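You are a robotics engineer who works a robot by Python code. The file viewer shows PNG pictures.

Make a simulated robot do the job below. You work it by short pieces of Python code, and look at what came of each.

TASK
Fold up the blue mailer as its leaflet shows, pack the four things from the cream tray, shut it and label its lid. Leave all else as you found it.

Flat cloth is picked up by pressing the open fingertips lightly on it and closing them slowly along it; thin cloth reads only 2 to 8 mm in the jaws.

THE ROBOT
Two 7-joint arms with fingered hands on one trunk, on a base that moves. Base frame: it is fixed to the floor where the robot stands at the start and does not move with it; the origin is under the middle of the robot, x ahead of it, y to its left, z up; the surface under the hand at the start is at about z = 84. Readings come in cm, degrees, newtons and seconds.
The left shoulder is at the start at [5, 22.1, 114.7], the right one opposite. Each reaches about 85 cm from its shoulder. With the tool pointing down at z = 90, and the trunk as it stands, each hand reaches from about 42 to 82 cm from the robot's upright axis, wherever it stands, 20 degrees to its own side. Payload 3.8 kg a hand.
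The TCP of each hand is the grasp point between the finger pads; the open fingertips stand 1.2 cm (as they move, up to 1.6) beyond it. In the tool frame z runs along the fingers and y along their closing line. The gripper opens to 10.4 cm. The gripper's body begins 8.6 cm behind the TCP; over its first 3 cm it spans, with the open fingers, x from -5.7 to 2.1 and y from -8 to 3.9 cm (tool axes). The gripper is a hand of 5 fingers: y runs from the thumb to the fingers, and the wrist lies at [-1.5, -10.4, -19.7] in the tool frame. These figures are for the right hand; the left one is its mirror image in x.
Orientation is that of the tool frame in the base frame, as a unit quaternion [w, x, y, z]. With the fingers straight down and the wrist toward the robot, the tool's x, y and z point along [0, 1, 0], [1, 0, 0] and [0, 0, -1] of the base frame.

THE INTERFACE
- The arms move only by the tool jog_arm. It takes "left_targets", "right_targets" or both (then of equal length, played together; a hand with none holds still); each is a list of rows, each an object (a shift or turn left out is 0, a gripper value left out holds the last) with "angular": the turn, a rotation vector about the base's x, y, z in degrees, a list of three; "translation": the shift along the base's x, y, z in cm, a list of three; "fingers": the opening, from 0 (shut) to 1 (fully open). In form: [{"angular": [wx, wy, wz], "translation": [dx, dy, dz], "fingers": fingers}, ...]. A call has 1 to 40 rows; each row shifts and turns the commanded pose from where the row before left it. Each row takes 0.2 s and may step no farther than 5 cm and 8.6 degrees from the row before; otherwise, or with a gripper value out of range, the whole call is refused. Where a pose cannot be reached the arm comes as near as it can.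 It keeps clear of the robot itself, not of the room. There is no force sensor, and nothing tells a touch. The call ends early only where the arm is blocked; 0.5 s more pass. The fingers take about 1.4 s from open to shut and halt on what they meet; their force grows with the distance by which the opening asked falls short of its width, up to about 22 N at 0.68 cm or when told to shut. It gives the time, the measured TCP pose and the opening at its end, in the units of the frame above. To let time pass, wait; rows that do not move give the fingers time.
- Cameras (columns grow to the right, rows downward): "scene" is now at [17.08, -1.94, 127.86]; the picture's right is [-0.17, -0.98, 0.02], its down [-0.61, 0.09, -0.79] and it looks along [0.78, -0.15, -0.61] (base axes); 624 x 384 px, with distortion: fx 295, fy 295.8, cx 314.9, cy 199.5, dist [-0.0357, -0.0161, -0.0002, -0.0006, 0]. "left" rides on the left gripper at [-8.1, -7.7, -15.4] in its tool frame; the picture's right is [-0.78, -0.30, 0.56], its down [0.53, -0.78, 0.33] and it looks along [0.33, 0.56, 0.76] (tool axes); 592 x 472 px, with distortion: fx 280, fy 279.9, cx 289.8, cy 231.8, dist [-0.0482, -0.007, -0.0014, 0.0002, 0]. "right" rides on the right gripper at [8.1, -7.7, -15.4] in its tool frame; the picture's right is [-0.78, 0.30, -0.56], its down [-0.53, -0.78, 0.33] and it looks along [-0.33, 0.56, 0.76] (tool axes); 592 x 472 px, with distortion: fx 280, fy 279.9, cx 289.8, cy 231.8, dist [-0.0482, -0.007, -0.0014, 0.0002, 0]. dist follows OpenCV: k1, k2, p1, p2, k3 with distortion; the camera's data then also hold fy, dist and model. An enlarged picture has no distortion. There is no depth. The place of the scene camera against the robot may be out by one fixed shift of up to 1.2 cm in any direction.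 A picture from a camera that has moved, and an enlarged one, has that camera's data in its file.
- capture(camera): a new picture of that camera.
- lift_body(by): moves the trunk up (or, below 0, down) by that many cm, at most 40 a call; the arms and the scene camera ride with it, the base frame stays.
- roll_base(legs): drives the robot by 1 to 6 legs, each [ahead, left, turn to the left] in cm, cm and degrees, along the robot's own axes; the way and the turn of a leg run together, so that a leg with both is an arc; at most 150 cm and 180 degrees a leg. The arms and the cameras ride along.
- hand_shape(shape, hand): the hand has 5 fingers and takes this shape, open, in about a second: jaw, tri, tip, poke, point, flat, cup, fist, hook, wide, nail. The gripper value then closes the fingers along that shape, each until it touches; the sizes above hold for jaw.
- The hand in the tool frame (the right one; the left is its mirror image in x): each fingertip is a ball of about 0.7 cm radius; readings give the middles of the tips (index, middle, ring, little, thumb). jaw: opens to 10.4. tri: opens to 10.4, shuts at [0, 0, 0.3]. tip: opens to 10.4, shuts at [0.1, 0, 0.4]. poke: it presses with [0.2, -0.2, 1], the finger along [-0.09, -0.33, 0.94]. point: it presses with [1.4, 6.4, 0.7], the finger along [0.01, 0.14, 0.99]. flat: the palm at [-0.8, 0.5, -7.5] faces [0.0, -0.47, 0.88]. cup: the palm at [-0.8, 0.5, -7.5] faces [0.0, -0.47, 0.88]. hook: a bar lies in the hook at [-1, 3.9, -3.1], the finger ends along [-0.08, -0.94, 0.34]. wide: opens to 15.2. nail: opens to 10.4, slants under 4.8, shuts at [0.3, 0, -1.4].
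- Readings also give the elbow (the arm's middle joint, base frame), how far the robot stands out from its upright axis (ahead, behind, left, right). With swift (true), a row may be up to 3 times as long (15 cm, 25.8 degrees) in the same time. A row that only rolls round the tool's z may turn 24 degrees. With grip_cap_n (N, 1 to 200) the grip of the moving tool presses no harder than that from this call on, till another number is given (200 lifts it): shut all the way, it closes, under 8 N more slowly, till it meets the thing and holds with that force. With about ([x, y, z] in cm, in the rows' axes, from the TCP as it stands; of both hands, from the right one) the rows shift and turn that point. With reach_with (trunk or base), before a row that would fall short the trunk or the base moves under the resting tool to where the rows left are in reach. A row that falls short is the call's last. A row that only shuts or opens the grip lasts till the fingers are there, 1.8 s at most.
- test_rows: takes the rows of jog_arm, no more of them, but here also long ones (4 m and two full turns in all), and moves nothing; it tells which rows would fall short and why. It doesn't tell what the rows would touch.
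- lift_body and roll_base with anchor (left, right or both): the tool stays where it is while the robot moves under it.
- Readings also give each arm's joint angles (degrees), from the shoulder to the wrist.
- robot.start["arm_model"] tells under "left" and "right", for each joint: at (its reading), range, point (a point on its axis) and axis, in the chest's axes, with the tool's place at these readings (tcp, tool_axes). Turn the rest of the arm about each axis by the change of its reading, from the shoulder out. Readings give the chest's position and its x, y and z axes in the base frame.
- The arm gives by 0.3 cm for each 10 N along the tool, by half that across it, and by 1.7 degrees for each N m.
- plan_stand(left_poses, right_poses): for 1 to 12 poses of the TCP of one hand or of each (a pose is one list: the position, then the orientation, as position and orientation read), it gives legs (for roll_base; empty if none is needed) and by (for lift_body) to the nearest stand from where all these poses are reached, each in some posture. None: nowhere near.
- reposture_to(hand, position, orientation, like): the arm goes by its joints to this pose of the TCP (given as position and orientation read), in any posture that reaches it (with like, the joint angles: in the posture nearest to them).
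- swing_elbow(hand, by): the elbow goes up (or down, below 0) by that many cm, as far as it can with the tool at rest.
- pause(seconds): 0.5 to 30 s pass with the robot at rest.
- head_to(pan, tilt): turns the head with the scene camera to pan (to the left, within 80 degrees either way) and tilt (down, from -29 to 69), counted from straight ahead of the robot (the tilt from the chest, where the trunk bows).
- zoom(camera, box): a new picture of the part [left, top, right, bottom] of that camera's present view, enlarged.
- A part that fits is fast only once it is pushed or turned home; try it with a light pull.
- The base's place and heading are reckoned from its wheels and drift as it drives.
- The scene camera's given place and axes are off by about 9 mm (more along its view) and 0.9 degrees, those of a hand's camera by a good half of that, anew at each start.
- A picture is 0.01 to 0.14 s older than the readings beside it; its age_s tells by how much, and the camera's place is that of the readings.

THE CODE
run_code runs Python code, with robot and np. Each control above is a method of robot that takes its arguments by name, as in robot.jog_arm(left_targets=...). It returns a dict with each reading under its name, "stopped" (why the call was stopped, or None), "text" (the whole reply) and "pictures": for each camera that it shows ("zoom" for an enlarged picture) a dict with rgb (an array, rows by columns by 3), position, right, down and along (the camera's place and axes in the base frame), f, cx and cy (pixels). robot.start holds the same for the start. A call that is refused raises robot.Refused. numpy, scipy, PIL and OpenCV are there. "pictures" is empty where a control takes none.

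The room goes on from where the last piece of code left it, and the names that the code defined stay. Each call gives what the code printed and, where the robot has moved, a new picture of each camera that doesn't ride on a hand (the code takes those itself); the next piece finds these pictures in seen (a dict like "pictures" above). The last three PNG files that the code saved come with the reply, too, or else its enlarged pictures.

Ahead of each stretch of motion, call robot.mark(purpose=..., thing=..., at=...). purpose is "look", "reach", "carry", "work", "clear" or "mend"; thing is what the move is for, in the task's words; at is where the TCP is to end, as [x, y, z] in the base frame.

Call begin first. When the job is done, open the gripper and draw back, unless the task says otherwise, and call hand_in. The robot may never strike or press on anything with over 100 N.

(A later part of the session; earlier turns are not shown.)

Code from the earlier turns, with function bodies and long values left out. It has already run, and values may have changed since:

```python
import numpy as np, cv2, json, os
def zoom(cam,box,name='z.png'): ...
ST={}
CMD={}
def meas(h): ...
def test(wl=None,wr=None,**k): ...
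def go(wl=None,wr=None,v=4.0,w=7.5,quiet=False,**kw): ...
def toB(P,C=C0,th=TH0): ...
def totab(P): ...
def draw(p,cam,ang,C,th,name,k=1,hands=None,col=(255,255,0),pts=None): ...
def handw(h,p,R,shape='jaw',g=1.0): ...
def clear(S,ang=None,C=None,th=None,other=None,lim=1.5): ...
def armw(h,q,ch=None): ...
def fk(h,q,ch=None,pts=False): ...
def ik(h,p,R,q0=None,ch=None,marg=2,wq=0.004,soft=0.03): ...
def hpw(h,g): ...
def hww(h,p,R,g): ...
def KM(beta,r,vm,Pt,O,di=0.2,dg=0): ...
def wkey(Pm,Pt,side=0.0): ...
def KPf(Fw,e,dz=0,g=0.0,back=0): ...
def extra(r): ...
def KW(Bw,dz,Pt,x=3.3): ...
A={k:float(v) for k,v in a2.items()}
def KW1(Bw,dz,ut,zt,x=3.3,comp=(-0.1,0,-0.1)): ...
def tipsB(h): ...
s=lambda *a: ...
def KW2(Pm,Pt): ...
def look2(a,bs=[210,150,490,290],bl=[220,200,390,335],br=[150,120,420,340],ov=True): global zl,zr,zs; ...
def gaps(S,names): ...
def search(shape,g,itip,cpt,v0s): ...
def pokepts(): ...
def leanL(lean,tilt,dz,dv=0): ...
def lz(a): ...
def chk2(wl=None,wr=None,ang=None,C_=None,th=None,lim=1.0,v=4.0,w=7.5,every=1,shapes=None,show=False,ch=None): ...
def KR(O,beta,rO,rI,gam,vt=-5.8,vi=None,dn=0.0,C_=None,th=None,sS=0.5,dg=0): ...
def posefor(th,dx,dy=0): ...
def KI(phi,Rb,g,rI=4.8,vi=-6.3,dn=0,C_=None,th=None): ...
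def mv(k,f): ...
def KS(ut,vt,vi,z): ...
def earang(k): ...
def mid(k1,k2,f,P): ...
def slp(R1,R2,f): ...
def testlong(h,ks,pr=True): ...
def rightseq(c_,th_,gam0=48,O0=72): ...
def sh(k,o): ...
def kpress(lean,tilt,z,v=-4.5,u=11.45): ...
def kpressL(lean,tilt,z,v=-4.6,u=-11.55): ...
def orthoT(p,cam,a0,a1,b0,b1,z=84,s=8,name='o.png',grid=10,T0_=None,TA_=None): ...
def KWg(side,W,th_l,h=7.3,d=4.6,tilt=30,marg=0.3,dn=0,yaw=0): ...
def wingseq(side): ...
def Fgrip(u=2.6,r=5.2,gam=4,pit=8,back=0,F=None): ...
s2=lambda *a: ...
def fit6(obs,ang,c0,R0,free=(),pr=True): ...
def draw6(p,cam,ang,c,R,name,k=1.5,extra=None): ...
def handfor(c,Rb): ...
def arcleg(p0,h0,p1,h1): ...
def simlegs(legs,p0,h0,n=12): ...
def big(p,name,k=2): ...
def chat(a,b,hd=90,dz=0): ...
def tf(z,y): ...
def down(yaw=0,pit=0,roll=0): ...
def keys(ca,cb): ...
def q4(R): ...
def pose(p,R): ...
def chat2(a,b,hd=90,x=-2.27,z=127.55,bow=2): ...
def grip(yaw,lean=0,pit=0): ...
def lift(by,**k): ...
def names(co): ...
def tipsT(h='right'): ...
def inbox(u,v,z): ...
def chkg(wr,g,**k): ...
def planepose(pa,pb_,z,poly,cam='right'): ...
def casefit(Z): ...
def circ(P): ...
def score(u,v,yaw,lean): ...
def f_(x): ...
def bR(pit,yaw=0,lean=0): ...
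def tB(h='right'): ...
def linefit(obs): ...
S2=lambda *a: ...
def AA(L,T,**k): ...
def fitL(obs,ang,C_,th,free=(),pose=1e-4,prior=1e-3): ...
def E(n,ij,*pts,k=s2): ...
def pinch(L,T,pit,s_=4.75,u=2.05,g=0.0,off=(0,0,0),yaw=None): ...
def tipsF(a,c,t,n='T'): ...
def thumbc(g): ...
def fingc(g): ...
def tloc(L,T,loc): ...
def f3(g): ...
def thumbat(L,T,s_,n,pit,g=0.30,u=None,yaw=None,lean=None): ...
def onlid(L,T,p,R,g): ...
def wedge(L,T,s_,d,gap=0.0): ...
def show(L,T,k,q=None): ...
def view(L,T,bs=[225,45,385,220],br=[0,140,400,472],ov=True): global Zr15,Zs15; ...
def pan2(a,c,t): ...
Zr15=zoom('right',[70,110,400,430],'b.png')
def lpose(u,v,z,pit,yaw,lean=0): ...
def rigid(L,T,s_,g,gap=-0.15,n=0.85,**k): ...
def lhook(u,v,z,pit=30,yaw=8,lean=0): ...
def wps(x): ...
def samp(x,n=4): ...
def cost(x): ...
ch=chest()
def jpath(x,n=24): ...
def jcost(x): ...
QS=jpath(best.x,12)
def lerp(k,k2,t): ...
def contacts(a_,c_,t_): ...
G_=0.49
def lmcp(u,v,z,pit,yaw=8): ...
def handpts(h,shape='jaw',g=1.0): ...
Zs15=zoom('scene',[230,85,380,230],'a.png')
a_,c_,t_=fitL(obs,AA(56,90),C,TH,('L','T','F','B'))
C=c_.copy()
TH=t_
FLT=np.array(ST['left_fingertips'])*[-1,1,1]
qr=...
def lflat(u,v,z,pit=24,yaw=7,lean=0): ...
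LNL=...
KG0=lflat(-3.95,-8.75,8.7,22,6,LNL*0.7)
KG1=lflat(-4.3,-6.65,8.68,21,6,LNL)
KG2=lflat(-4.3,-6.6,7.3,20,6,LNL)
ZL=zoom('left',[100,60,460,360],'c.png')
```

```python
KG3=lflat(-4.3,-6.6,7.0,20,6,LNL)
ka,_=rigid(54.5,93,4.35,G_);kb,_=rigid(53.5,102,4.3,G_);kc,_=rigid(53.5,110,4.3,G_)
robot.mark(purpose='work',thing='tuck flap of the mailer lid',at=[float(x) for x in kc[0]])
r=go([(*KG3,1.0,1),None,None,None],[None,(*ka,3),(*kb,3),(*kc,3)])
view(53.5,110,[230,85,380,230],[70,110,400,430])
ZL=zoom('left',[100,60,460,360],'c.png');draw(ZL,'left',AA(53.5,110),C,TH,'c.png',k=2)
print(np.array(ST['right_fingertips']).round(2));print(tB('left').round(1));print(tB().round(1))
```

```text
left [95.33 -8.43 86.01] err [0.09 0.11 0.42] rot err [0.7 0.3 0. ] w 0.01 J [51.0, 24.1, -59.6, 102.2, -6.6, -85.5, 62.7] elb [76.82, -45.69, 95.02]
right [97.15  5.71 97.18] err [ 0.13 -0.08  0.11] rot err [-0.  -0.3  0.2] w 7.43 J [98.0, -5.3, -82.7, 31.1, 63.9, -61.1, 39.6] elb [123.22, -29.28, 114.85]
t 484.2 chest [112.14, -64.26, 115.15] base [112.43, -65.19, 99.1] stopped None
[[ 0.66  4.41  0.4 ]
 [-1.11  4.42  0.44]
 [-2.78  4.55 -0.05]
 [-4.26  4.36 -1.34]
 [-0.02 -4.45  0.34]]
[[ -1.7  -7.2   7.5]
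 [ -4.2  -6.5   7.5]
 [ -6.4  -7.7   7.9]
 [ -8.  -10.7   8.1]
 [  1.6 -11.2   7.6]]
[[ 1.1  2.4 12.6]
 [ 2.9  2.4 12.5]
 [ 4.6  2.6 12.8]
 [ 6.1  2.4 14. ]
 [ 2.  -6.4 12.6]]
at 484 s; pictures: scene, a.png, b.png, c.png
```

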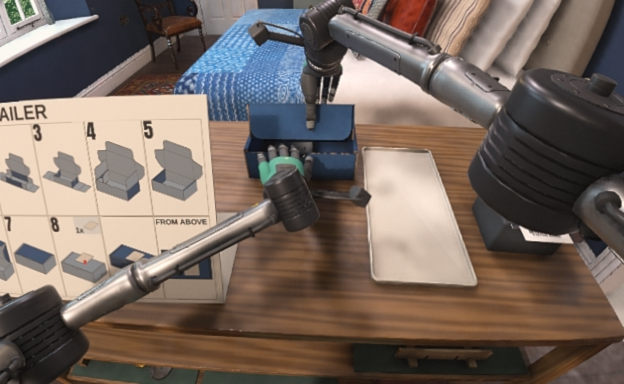

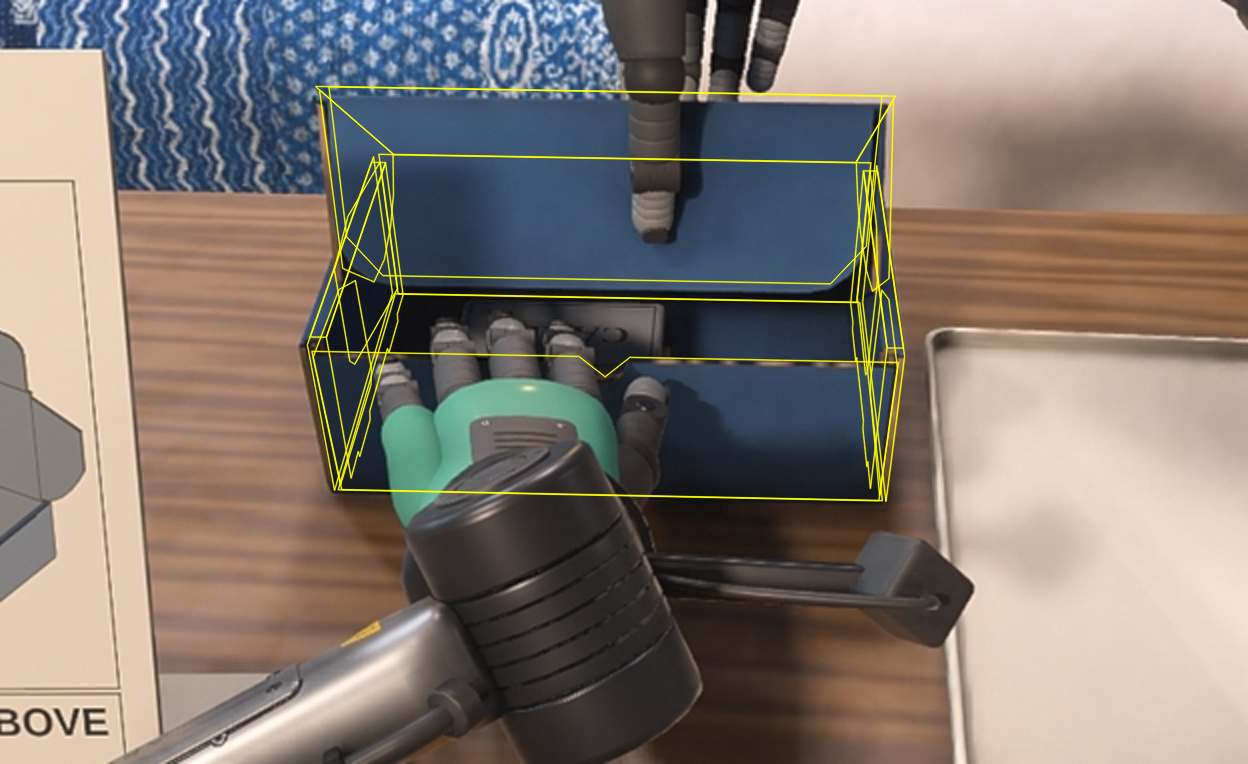

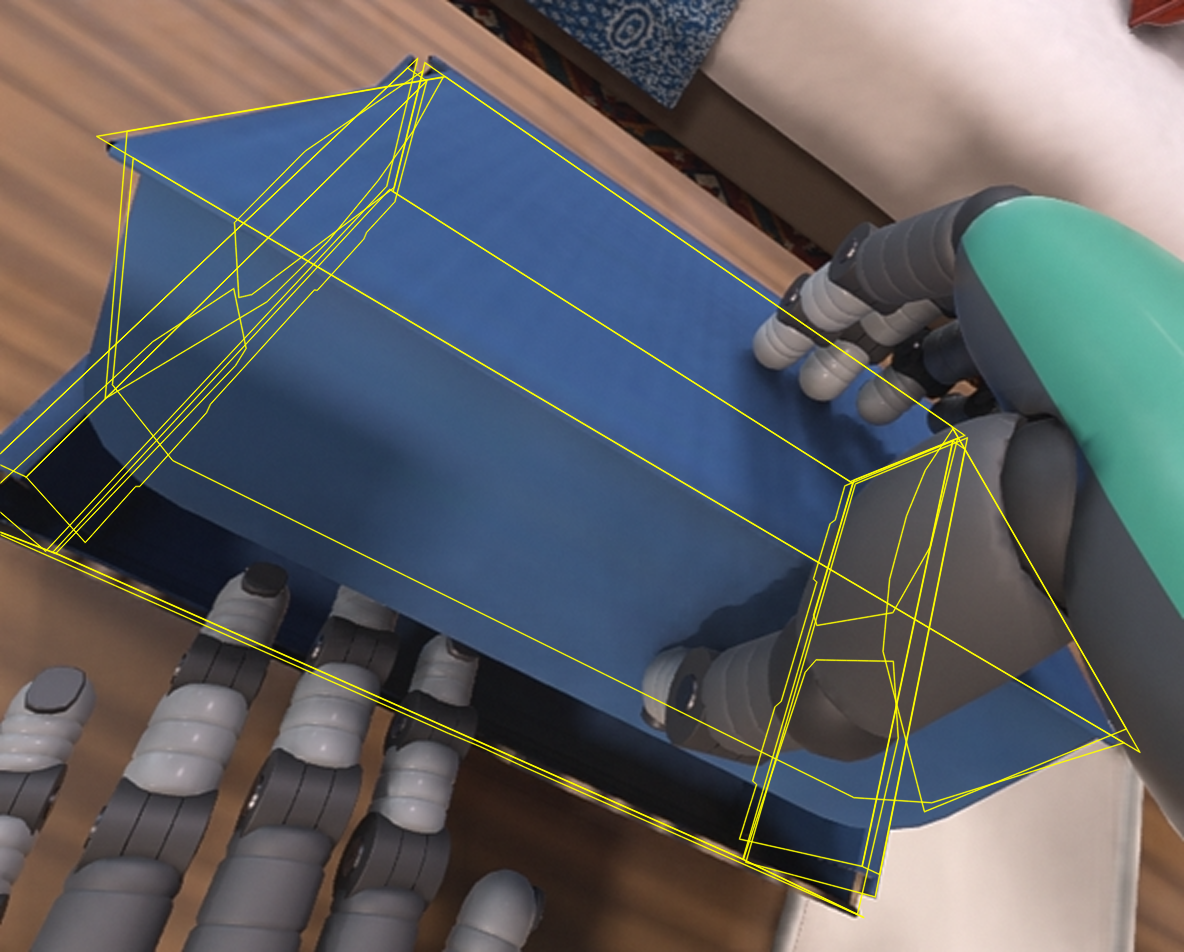

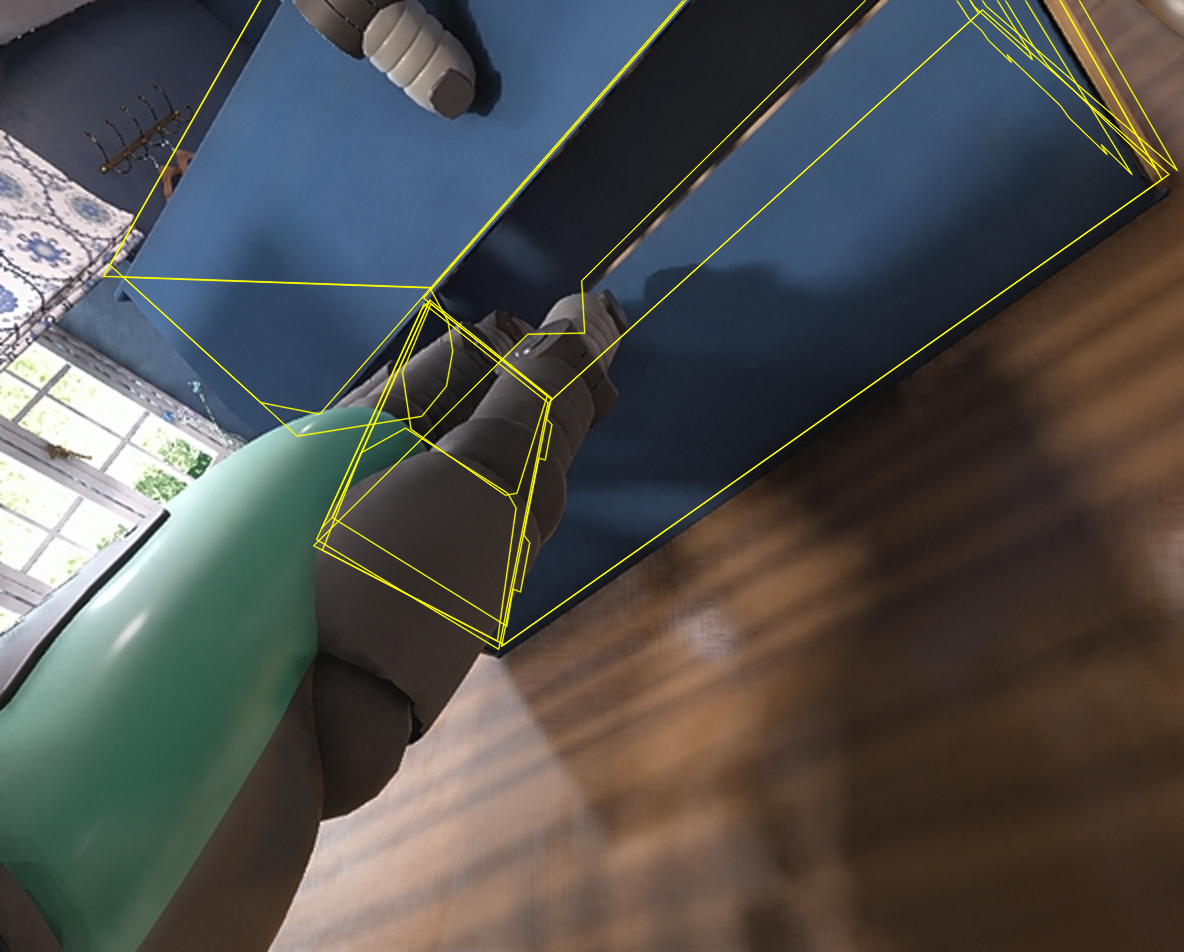

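```python
obs=[('scene',Zs15,E('Fo',0,(888,502))+E('Fo',1,(334,492))+E('Fo',2,(300,347))+E('Fo',6,(904,364))+E('To',(3,4),(420,287),(800,292))+E('L',3,(320,96))+E('L',2,(888,103))),
('right',Zr15,E('To',(3,4),(190,506),(500,655),(800,799))+E('L',3,(107,148))+E('Fo',6,(860,916))+E('Fo',(2,3),(100,580))+E('Ko',(0,1),(400,318),(750,520))+E('Lo',(0,1),(600,173),(750,277))+E('Lo',(0,3),(250,113),(350,92)))]
a_,c_,t_=fitL(obs,AA(54,104),C,TH,('L','T','F','B'));contacts(a_,c_,t_)
p,R=meas('left');SLf=handw('left',p+inbox(0,-0.6,0)-inbox(0,0,0),R,'flat');print(toB(p+R.apply(ST['left_fingertips']),c_,t_).round(2))
C=c_.copy();TH=t_;A.update(B=a_['B'],F=a_['F']);qr=None
for L_,T_,s_ in [(54,104,4.1),(56,112,4.1),(59,117,4.1),(63,117,4.05),(68,114,4.0),(71,110,3.9)]:
    k,pit=rigid(L_,T_,s_,G_,n=0.72);qr=show(L_,T_,k,qr);SR=np.vstack([hww('right',*k),armw('right',qr)])
    print('   left:',clear(SLf,AA(L_,T_),C,TH,SR,3),toB(pan2(AA(L_,T_),C,TH)[0]['To'][3:5].mean(0),C,TH).round(1))
print(toB(CMD['right'][0],C,TH).round(2))
```

```text
C [[ 66.81 -18.79   0.25]] th 10.4 {'L': 55.0, 'T': 104.7, 'F': 86.8, 'B': 89.9} Labs 54.9 res [-0.4  0.1  0.3  0.   0.5  0.2 -0.2 -0.1  0.1 -0.  -0.1 -0.   0.2  0.1  0.  -0.  -0.  -0.   0.   0.1  0.  -0.   0.   0.1 -0.1 -0.1  0.1  0.1]
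fingers d,gap [[7.3, 0.01], [7.43, -0.09], [7.35, 0.32]]
thumb s,n 4.06 0.71
tuck tip [[ 0.  -6.9  9.6]] F top [[-11.5  -8.2   7.5]]
[[ -1.74  -7.29   7.46]
 [ -4.18  -6.59   7.46]
 [ -6.37  -7.78   7.87]
 [ -8.01 -10.76   8.09]
 [  1.65 -11.27   7.61]]
54 104 g 0.49 [[ 1.8 -2.  13. ]] [ 98.  -7. -82.  27.  65. -61.  37.] 0.0 fing [[1.0, 7.3, -0.1], [2.8, 7.4, -0.2]] L:-0.2(mid9) T:-0.1(thumb9)
   left: F:-0.7(idx8) T:1.4(mid9) [[-0.  -6.9  9.8]]
56 112 g 0.49 [[ 1.8 -1.7 12.3]] [ 97.  -6. -83.  30.  64. -60.  39.] 0.0 fing [[1.0, 7.9, -0.1], [2.8, 8.0, -0.2]] L:-0.2(mid9) T:-0.2(thumb4)
   left: F:-0.7(idx8) T:1.0(mid9) [[-0. -6.  9.]]
59 117 g 0.49 [[ 1.8 -1.6 11.7]] [ 96.  -3. -84.  36.  61. -58.  44.] 0.0 fing [[1.0, 8.3, -0.1], [2.8, 8.4, -0.2]] L:-0.4(thumb4) T:-0.6(thumb4)
   left: F:-0.7(idx8) T:1.0(mid9) [[-0.  -5.5  8.2]]
63 117 g 0.49 [[ 1.8 -1.8 11. ]] [ 95.   2. -87.  46.  55. -56.  52.] 0.0 fing [[1.0, 8.3, -0.1], [2.8, 8.4, -0.2]] L:-0.4(thumb4) T:-0.6(thumb4)
   left: F:-0.7(idx8) T:0.9(mid9) [[-0.  -5.5  7.3]]
68 114 g 0.49 [[ 1.8 -2.3 10.3]] [ 94.   7. -89.  56.  47. -55.  61.] 0.0 fing [[1.1, 8.1, -0.1], [2.8, 8.2, -0.2]] F:1.5(thumb9) L:-0.2(thumb4) T:-0.4(thumb4)
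   left: F:-0.7(idx8) T:0.5(mid9) hand:2.9(idx9) [[-0.  -5.8  6.1]]
71 110 g 0.49 [[ 1.8 -2.7  9.9]] [ 93.   9. -90.  60.  43. -54.  66.] 0.0 fing [[1.1, 7.8, -0.1], [2.8, 7.9, -0.2]] F:0.9(thumb9) L:-0.2(mid9) T:-0.2(thumb4)
   left: F:-0.7(idx8) T:0.2(mid9) hand:2.6(idx9) [[ 0.  -6.2  5.4]]
[[ 1.77 -1.95 12.82]]
at 484 s; pictures: none, as the robot has not moved
```

```python
KS2=[rigid(L_,T_,s_,G_,n=0.72)[0] for L_,T_,s_ in [(56,112,4.1),(59,116,4.1),(63,116,4.05),(69,112,4.0)]]
KG4=lflat(-4.3,-7.15,7.05,20,6,LNL)
robot.mark(purpose='work',thing='tuck flap of the mailer lid',at=[float(x) for x in KS2[-1][0]])
r=go([(*KG4,1.0,3),None,None,None],[(*KS2[0],3),(*KS2[1],2),(*KS2[2],2),(*KS2[3],3)])
view(69,112,[230,85,380,230],[70,110,400,430])
ZL=zoom('left',[100,60,460,360],'c.png');draw(ZL,'left',AA(69,112),C,TH,'c.png',k=2)
print(np.array(ST['right_fingertips']).round(2));print(tB('left').round(1));print(tB().round(1))
```

```text
left [95.24 -8.75 86.05] err [-0.09  0.28  0.41] rot err [0.6 0.2 0.2] w 0.01 J [50.6, 24.3, -59.6, 103.0, -6.8, -86.0, 62.8] elb [76.89, -45.91, 95.14]
right [97.19  5.15 94.43] err [ 0.06 -0.09  0.05] rot err [-0.2 -0.3 -0. ] w 7.63 J [95.0, 7.6, -91.5, 57.9, 46.7, -54.1, 64.3] elb [129.42, -27.89, 113.05]
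t 486.7 chest [112.06, -64.23, 115.25] base [112.43, -65.19, 99.1] stopped None
[[ 0.66  4.41  0.4 ]
 [-1.07  4.53  0.44]
 [-2.78  4.55 -0.05]
 [-4.26  4.36 -1.34]
 [-0.02 -4.46  0.31]]
[[ -2.1  -7.6   7.3]
 [ -4.3  -6.9   7.5]
 [ -6.5  -8.1   7.9]
 [ -8.2 -11.1   8.1]
 [  1.5 -11.5   7.6]]
[[ 1.1  1.8 10.8]
 [ 2.8  1.9 10.7]
 [ 4.5  1.9 11.1]
 [ 6.1  1.5 12.2]
 [ 1.9 -6.9  8.9]]
at 487 s; pictures: scene, a.png, b.png, c.png
```

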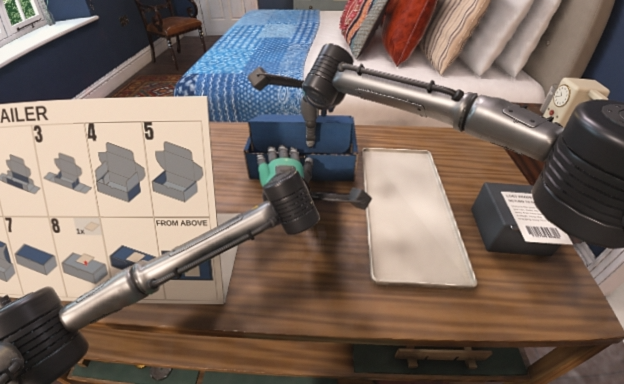

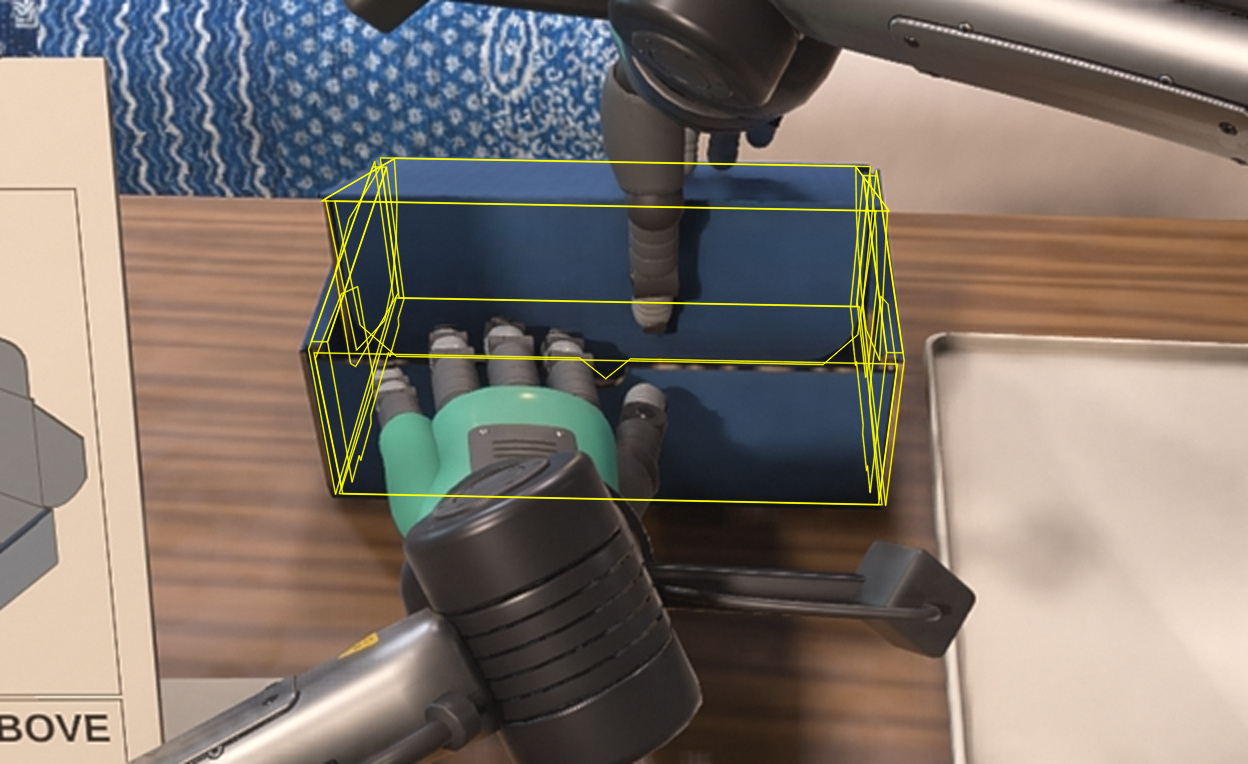

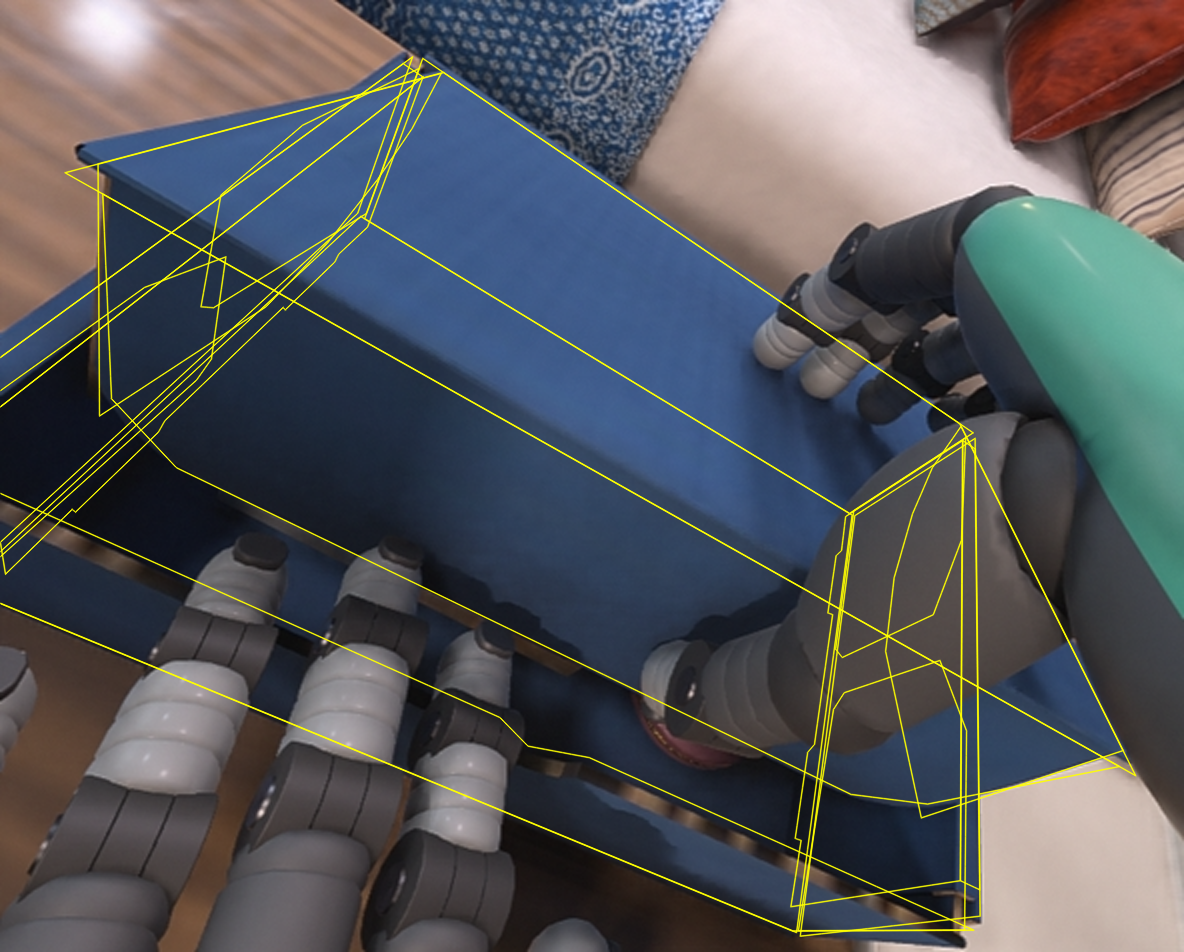

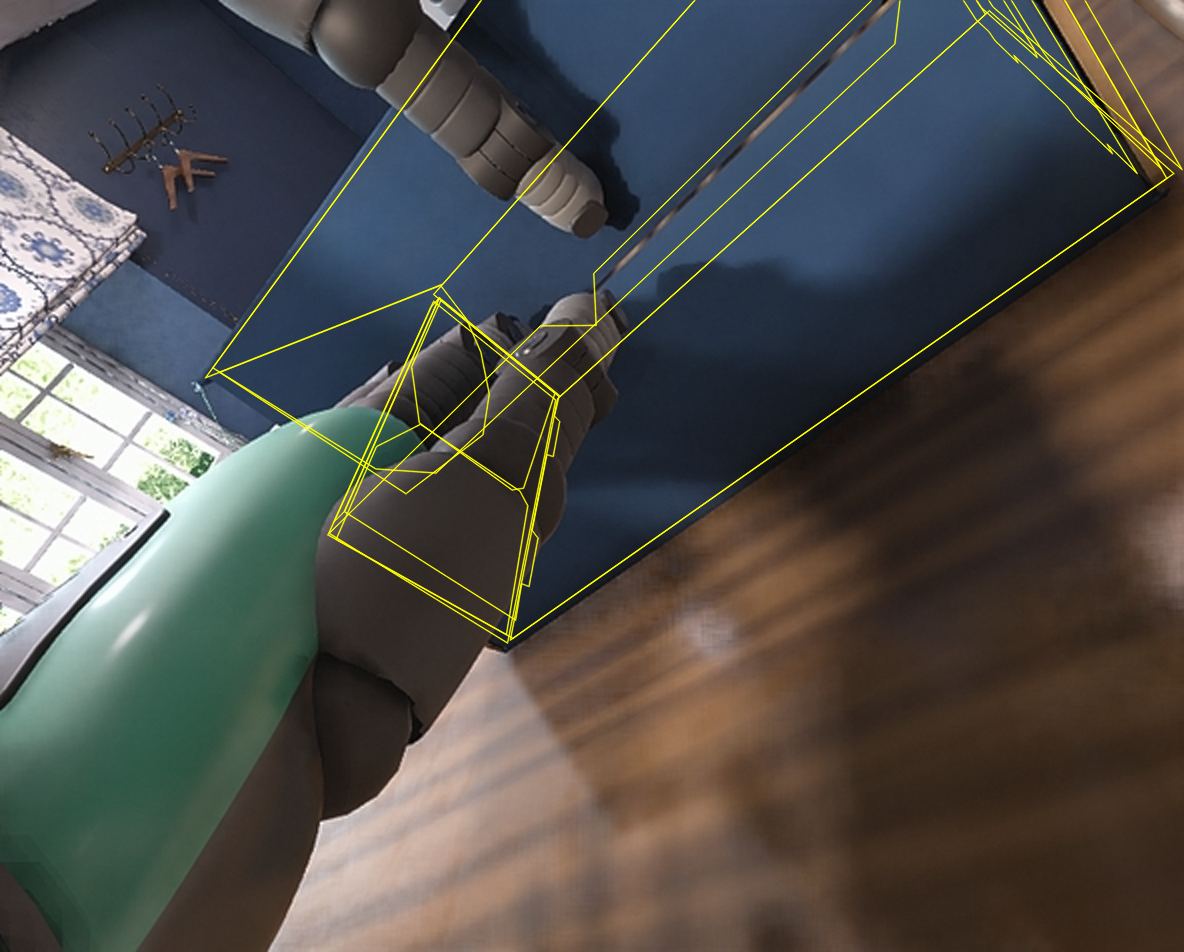

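```python
obs=[('scene',Zs15,E('Fo',0,(888,505))+E('Fo',1,(334,495))+E('Fo',2,(300,350))+E('Fo',6,(904,368))+E('L',3,(323,198))+E('L',2,(886,208))),
('right',Zr15,E('To',(3,4),(230,505),(560,647))+E('L',3,(78,153))+E('Fo',6,(965,948))+E('Fo',(2,3),(100,570))+E('Ko',(0,1),(400,338),(750,550))+E('Lo',(0,1),(600,170),(750,272))+E('Lo',(0,3),(200,121),(330,94)))]
a_,c_,t_=fitL(obs,AA(69,112),C,TH,('L','T','F','B'));contacts(a_,c_,t_)
C=c_.copy();TH=t_;A.update(B=a_['B'],F=a_['F'])
# left retreat with the flat hand
KU=lflat(-4.3,-7.3,8.6,20,6,LNL);KB_=lflat(-3.0,-12.5,9.2,20,0,LNL*0.5)
for i in range(11,1,-1):
    p,R=fk('left',QS[i],ch);S=np.vstack([handw('left',p,R,'flat'),armw('left',QS[i])]);print(i,totab(p).round(0),totab(p+R.apply(FLT[1]*[-1,1,1])).round(0),clear(S,AA(69,95),C,TH,None,4))
print(totab(KB_[0]).round(0))
```

```text
C [[ 66.76 -18.68   0.25]] th 10.3 {'L': 68.6, 'T': 111.5, 'F': 85.3, 'B': 90.1} Labs 68.8 res [-0.5  0.1  0.3  0.   0.4  0.3 -0.3  0.1 -0.1 -0.   0.  -0.   0.2 -0.2 -0.   0.1  0.2 -0.  -0.1  0.1 -0.1 -0.1 -0.   0.   0.1]
fingers d,gap [[7.76, -0.15], [7.98, -0.2], [7.82, 0.14]]
thumb s,n 4.04 0.88
tuck tip [[-0.  -6.1  5.9]] F top [[-11.5  -8.4   7.5]]
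11 [[ 69. -39.   6.]] [[ 69. -31.  14.]] board:3.9(flange)
10 [[ 71. -43.   6.]] [[ 73. -36.  13.]] board:4.0(flange)
9 [[ 73. -49.   5.]] [[ 75. -42.  12.]] 
8 [[ 72. -54.   4.]] [[ 76. -47.  12.]] 
7 [[ 69. -59.   5.]] [[ 74. -52.  12.]] 
6 [[ 65. -64.   4.]] [[ 70. -56.  10.]] board:3.9(lit1)
5 [[ 60. -67.   3.]] [[ 65. -59.   7.]] table:3.6(lit9) board:2.6(lit7)
4 [[ 54. -69.  -0.]] [[ 59. -59.   2.]] table:-1.1(lit9) board:1.3(lit9) brf:3.8(lit4)
3 [[ 48. -69.  -5.]] [[ 51. -58.  -4.]] table:-2.2(mid9) board:3.4(idx9) brf:3.9(mid6)
2 [[ 41. -68. -10.]] [[ 40. -58.  -8.]] table:-0.3(idx7)
[[ 65. -40.   4.]]
at 487 s; pictures: none, as the robot has not moved
```

```python
def fingeron(L,d,pit,g,u=1.9,gap=-0.2,yaw=1,lean=-4):
    pp,FR=pan2(AA(L,90),C,TH);R=bR(pit,yaw,lean)
    P=pp['L'][2:].mean(0)+FR['L'][0].apply([u,-d,-(0.95+gap)]);return P-R.apply(fingc(g)),R,g
KR_=[fingeron(70,5.8,15,G_),fingeron(76,3.8,12,G_),fingeron(84,3.2,12,G_),fingeron(91,3.0,12,G_)]
qr=None
for k,L_ in zip(KR_,(70,76,84,91)):
    qr=show(L_,{70:93,76:92,84:88,91:82}[L_],k,qr);print('     thumb',toB(k[0]+k[1].apply(thumbc(G_)),C,TH).round(1))
def lw(i,dz=0,g=1.0): p,R=fk('left',QS[i],ch);return (p+[0,0,dz],R,g)
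wl=[(*KU,1.0,2),(*KB_,1.0,2),lw(10,-0.5),lw(9,0.3),lw(8,1.0),lw(7,1.5)]
wr=[None,None,(*KR_[0],3),(*KR_[1],2),(*KR_[2],3),(*KR_[3],3)]
chk2(wl,wr,lambda i,n:AA(69,110) if i<5 else AA(np.interp(i,[6,7,9,12,15],[69,70,76,84,91]),88),lim=1.5)
rt=test(wl,wr)
```

```text
70 93 g 0.49 [[ 1.8 -4.6 10.6]] [ 95.  12. -92.  68.  42. -57.  70.] 0.0 fing [[1.0, 5.8, -0.2], [2.7, 5.8, -0.2]] F:0.9(thumb9) L:-0.3(mid9) T:0.7(thumb9)
     thumb [[ 1.8 -8.9  9.2]]
76 92 g 0.49 [[ 1.8 -7.  10.4]] [ 96.  14. -92.  73.  45. -61.  71.] 0.0 fing [[1.0, 3.8, -0.2], [2.7, 3.8, -0.2]] F:2.4(thumb9) L:-0.3(mid9)
     thumb [[  1.8 -11.3   9.2]]
84 88 g 0.49 [[ 1.8 -7.9  9. ]] [ 95.  15. -93.  75.  43. -61.  73.] 0.0 fing [[1.0, 3.2, -0.2], [2.7, 3.2, -0.2]] L:-0.3(mid9)
     thumb [[  1.8 -12.2   7.8]]
91 82 g 0.49 [[ 1.8 -8.3  7.6]] [ 93.  15. -93.  76.  41. -60.  75.] 0.0 fing [[1.0, 3.0, -0.2], [2.7, 3.0, -0.2]] L:-0.3(mid9)
     thumb [[  1.8 -12.6   6.4]]
0 left [95.3 -9.1 86.4]  F:-0.7(idx8) T:0.2(mid9)
0 right [97.1  5.2 94.4]  F:1.3(thumb9) L:-0.2(mid9) T:-0.2(thumb4)
1 left [95.3 -9.1 87.2]  F:0.0(idx8) T:0.2(mid9)
1 right [97.1  5.2 94.4]  F:1.3(thumb9) L:-0.2(mid9) T:-0.2(thumb4)
2 left [ 96.  -11.7  87.5]  F:1.1(mid9)
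2 right [97.1  5.2 94.4]  F:1.3(thumb9) L:-0.2(mid9) T:-0.2(thumb4)
3 right [97.1  5.2 94.4]  F:1.3(thumb9) L:-0.2(mid9) T:-0.2(thumb4)
4 right [97.2  4.8 94.5]  F:1.1(thumb9) L:-0.2(mid9) T:0.2(thumb4)
5 right [97.2  4.4 94.6]  F:0.9(thumb9) L:-0.3(mid9) T:-0.7(thumb8)
6 right [97.3  4.  94.6]  F:0.8(thumb9) L:-0.3(mid9) T:-0.6(thumb9)
7 right [97.4  3.6 94.7]  F:0.8(thumb9) L:-0.2(mid9) T:-0.1(thumb9)
8 right [97.4  3.2 94.8]  F:0.9(thumb9) L:0.2(mid9) T:0.5(thumb9)
9 right [97.6  2.1 94.7]  F:1.5(thumb9) L:0.2(mid9)
10 right [97.8  0.9 94.7]  L:0.2(mid9)
11 right [97.9  0.6 94.2]  L:0.2(mid9)
12 right [97.9  0.3 93.7]  L:0.2(mid9)
13 right [98.  -0.  93.3]  L:0.2(mid9)
14 right [98.  -0.1 92.8]  L:0.2(mid9)
15 right [98.  -0.2 92.3]  L:0.2(mid9)
16 left [104.1 -32.2  90.1] [ 62.  77. -89. 138.  16.  -1.  65.] 
16 right [98.1 -0.3 91.9] [ 93.  15. -93.  76.  41. -60.  75.] L:-0.3(mid9)
17 rows: every row is in reach
left fingertips at the last pose, as now bent (base frame): [[107.8, -26.6, 97.8], [107.2, -24.4, 96.9], [105.2, -23.4, 96.1], [102.1, -23.7, 94.6], [106.2, -31.8, 98.3]]
right fingertips at the last pose, as now bent (base frame): [[96.6, 3.8, 92.4], [98.3, 4.3, 92.3], [100.0, 4.5, 92.6], [101.5, 4.5, 93.7], [98.9, -4.5, 90.6]]
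at 487 s; pictures: scene
```

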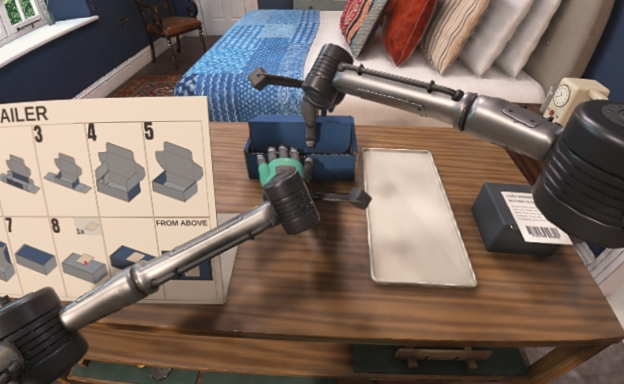

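```python
robot.mark(purpose='clear',thing='front wall of the mailer',at=[float(x) for x in lw(7,1.5)[0]])
kr0=fingeron(71,5.0,14,G_)
r=go([(*KU,1.0,2),(*KB_,1.0,2),lw(10,-0.5),lw(9,0.3),lw(8,1.0),lw(7,1.5)],[None,None,(*KR_[0],3),(*kr0,2),None,None])
view(71,93,[230,95,380,200],[0,110,400,472])
print(np.array(ST['right_fingertips']).round(2));print(tB().round(1))
```

```text
left [103.96 -32.09  90.23] err [-0.1   0.09  0.1 ] rot err [ 0.1 -0.3 -0.4] w 0.01 J [65.2, 77.0, -91.2, 138.1, 25.0, 0.0, 57.1] elb [61.15, -60.57, 109.43]
right [97.57  2.48 95.07] err [0.   0.07 0.05] rot err [ 0.5 -0.1  0.1] w 7.67 J [95.8, 12.7, -91.7, 69.8, 43.0, -58.6, 70.5] elb [132.12, -27.42, 113.15]
t 490.6 chest [112.16, -64.29, 115.01] base [112.43, -65.19, 99.1] stopped None
[[ 0.66  4.41  0.4 ]
 [-1.04  4.4   0.44]
 [-2.78  4.55 -0.05]
 [-4.26  4.36 -1.34]
 [-0.07 -4.44  0.23]]
[[ 1.  -1.1 11.6]
 [ 2.7 -1.  11.4]
 [ 4.5 -0.9 11.8]
 [ 6.  -1.4 12.9]
 [ 1.9 -9.6  9.5]]
at 491 s; pictures: scene, a.png, b.png
```

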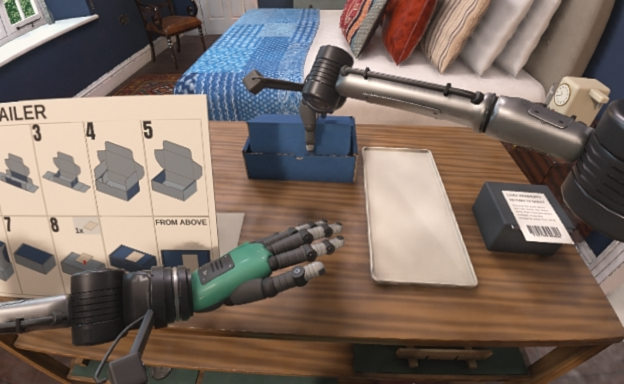

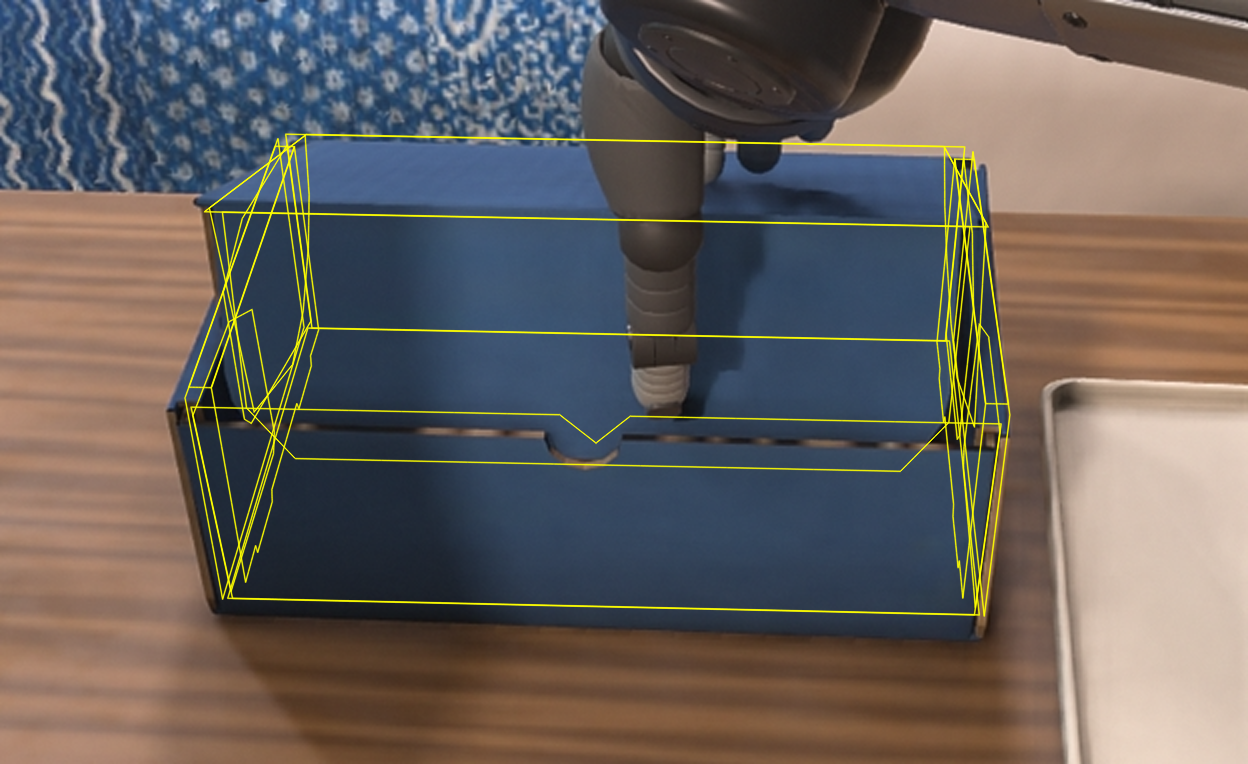

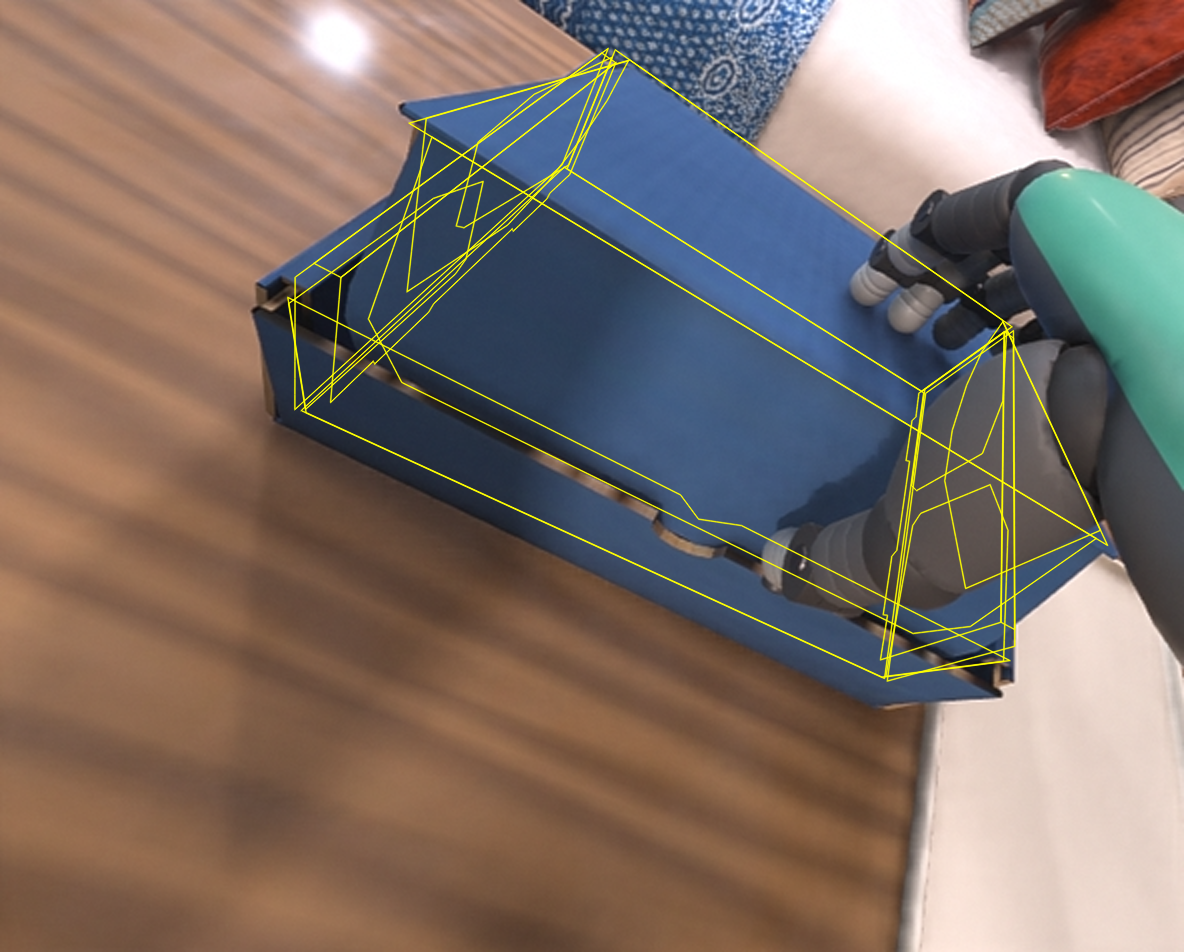

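```python
obs=[('scene',Zs15,E('Fo',0,(980,640))+E('Fo',1,(215,613))+E('Fo',2,(168,411))+E('Fo',6,(1003,440))+E('L',3,(196,202))+E('L',2,(990,222))),
('right',Zr15,E('L',3,(401,107))+E('Fo',2,(253,311))+E('Fo',6,(1000,697))+E('Fo',1,(275,420))+E('Fo',(0,1),(500,528))+E('Ko',(0,1),(600,228),(850,380))+E('Lo',(0,1),(700,112),(850,222))+E('Lo',(0,3),(450,91),(550,76)))]
a_,c_,t_=fitL(obs,AA(70,93),C,TH,('L','F','B'));contacts(a_,c_,t_)
C=c_.copy();TH=t_;A.update(B=a_['B'],F=a_['F'])
KR_=[fingeron(75,4.0,12,G_),fingeron(83,3.3,12,G_),fingeron(91,3.0,12,G_)]
qr=None
for k,L_ in zip(KR_,(75,83,91)):
    qr=show(L_,{75:92,83:88,91:82}[L_],k,qr);print('     thumb',toB(k[0]+k[1].apply(thumbc(G_)),C,TH).round(1))
robot.mark(purpose='work',thing='lid of the mailer',at=[float(x) for x in KR_[-1][0]])
r=go(None,[(*KR_[0],2),(*KR_[1],3),(*KR_[2],4)])
view(91,82,[230,95,380,200],[0,60,420,472])
print(np.array(ST['right_fingertips']).round(2));print(tB().round(1))
```

```text
C [[ 66.74 -19.39   0.25]] th 8.9 {'L': 68.5, 'F': 85.9, 'B': 90.4} Labs 68.9 res [-0.3  0.   0.2 -0.   0.3  0.2 -0.2  0.2 -0.1 -0.1 -0.1  0.  -0.1 -0.   0.  -0.1  0.1 -0.   0.2  0.3 -0.1  0.   0.1 -0.  -0.1  0.1  0.1]
fingers d,gap [[5.68, -0.15], [5.83, -0.25], [5.8, 0.17]]
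thumb s,n 4.15 1.52
tuck tip [[ 0.  -8.3  6.3]] F top [[-11.5  -8.3   7.5]]
75 92 g 0.49 [[ 1.8 -6.7 10.6]] [ 96.  14. -91.  74.  44. -63.  73.] 0.0 fing [[1.0, 4.0, -0.2], [2.7, 4.0, -0.2]] F:2.4(thumb9) L:-0.3(mid9)
     thumb [[  1.8 -11.    9.4]]
83 88 g 0.49 [[ 1.8 -7.8  9.2]] [ 95.  15. -92.  77.  42. -63.  75.] 0.0 fing [[1.0, 3.3, -0.2], [2.7, 3.3, -0.2]] L:-0.3(mid9)
     thumb [[  1.8 -12.1   8. ]]
91 82 g 0.49 [[ 1.8 -8.3  7.6]] [ 94.  15. -93.  78.  40. -63.  77.] 0.0 fing [[1.0, 3.0, -0.2], [2.7, 3.0, -0.2]] L:-0.3(mid9)
     thumb [[  1.8 -12.6   6.4]]
left [103.97 -32.06  90.2 ] err [-0.09  0.12  0.07] rot err [-0.1 -0.1 -0.3] w 0.01 J [65.3, 76.9, -91.4, 138.1, 24.9, -0.1, 57.2] elb [61.15, -60.57, 109.43]
right [97.93 -1.17 91.85] err [-0.05 -0.02 -0.02] rot err [ 0.2  0.1 -0.1] w 7.64 J [93.9, 15.1, -93.9, 77.8, 40.3, -62.4, 77.7] elb [133.3, -27.56, 112.38]
t 492.8 chest [112.15, -64.29, 115.04] base [112.43, -65.19, 99.1] stopped None
[[ 0.66  4.41  0.4 ]
 [-1.08  4.33  0.45]
 [-2.78  4.55 -0.05]
 [-4.26  4.36 -1.34]
 [-0.07 -4.44  0.23]]
[[  0.9  -3.9   8.2]
 [  2.7  -4.    8. ]
 [  4.4  -3.8   8.4]
 [  6.   -4.2   9.5]
 [  1.8 -12.6   6.4]]
at 493 s; pictures: scene, a.png, b.png
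```

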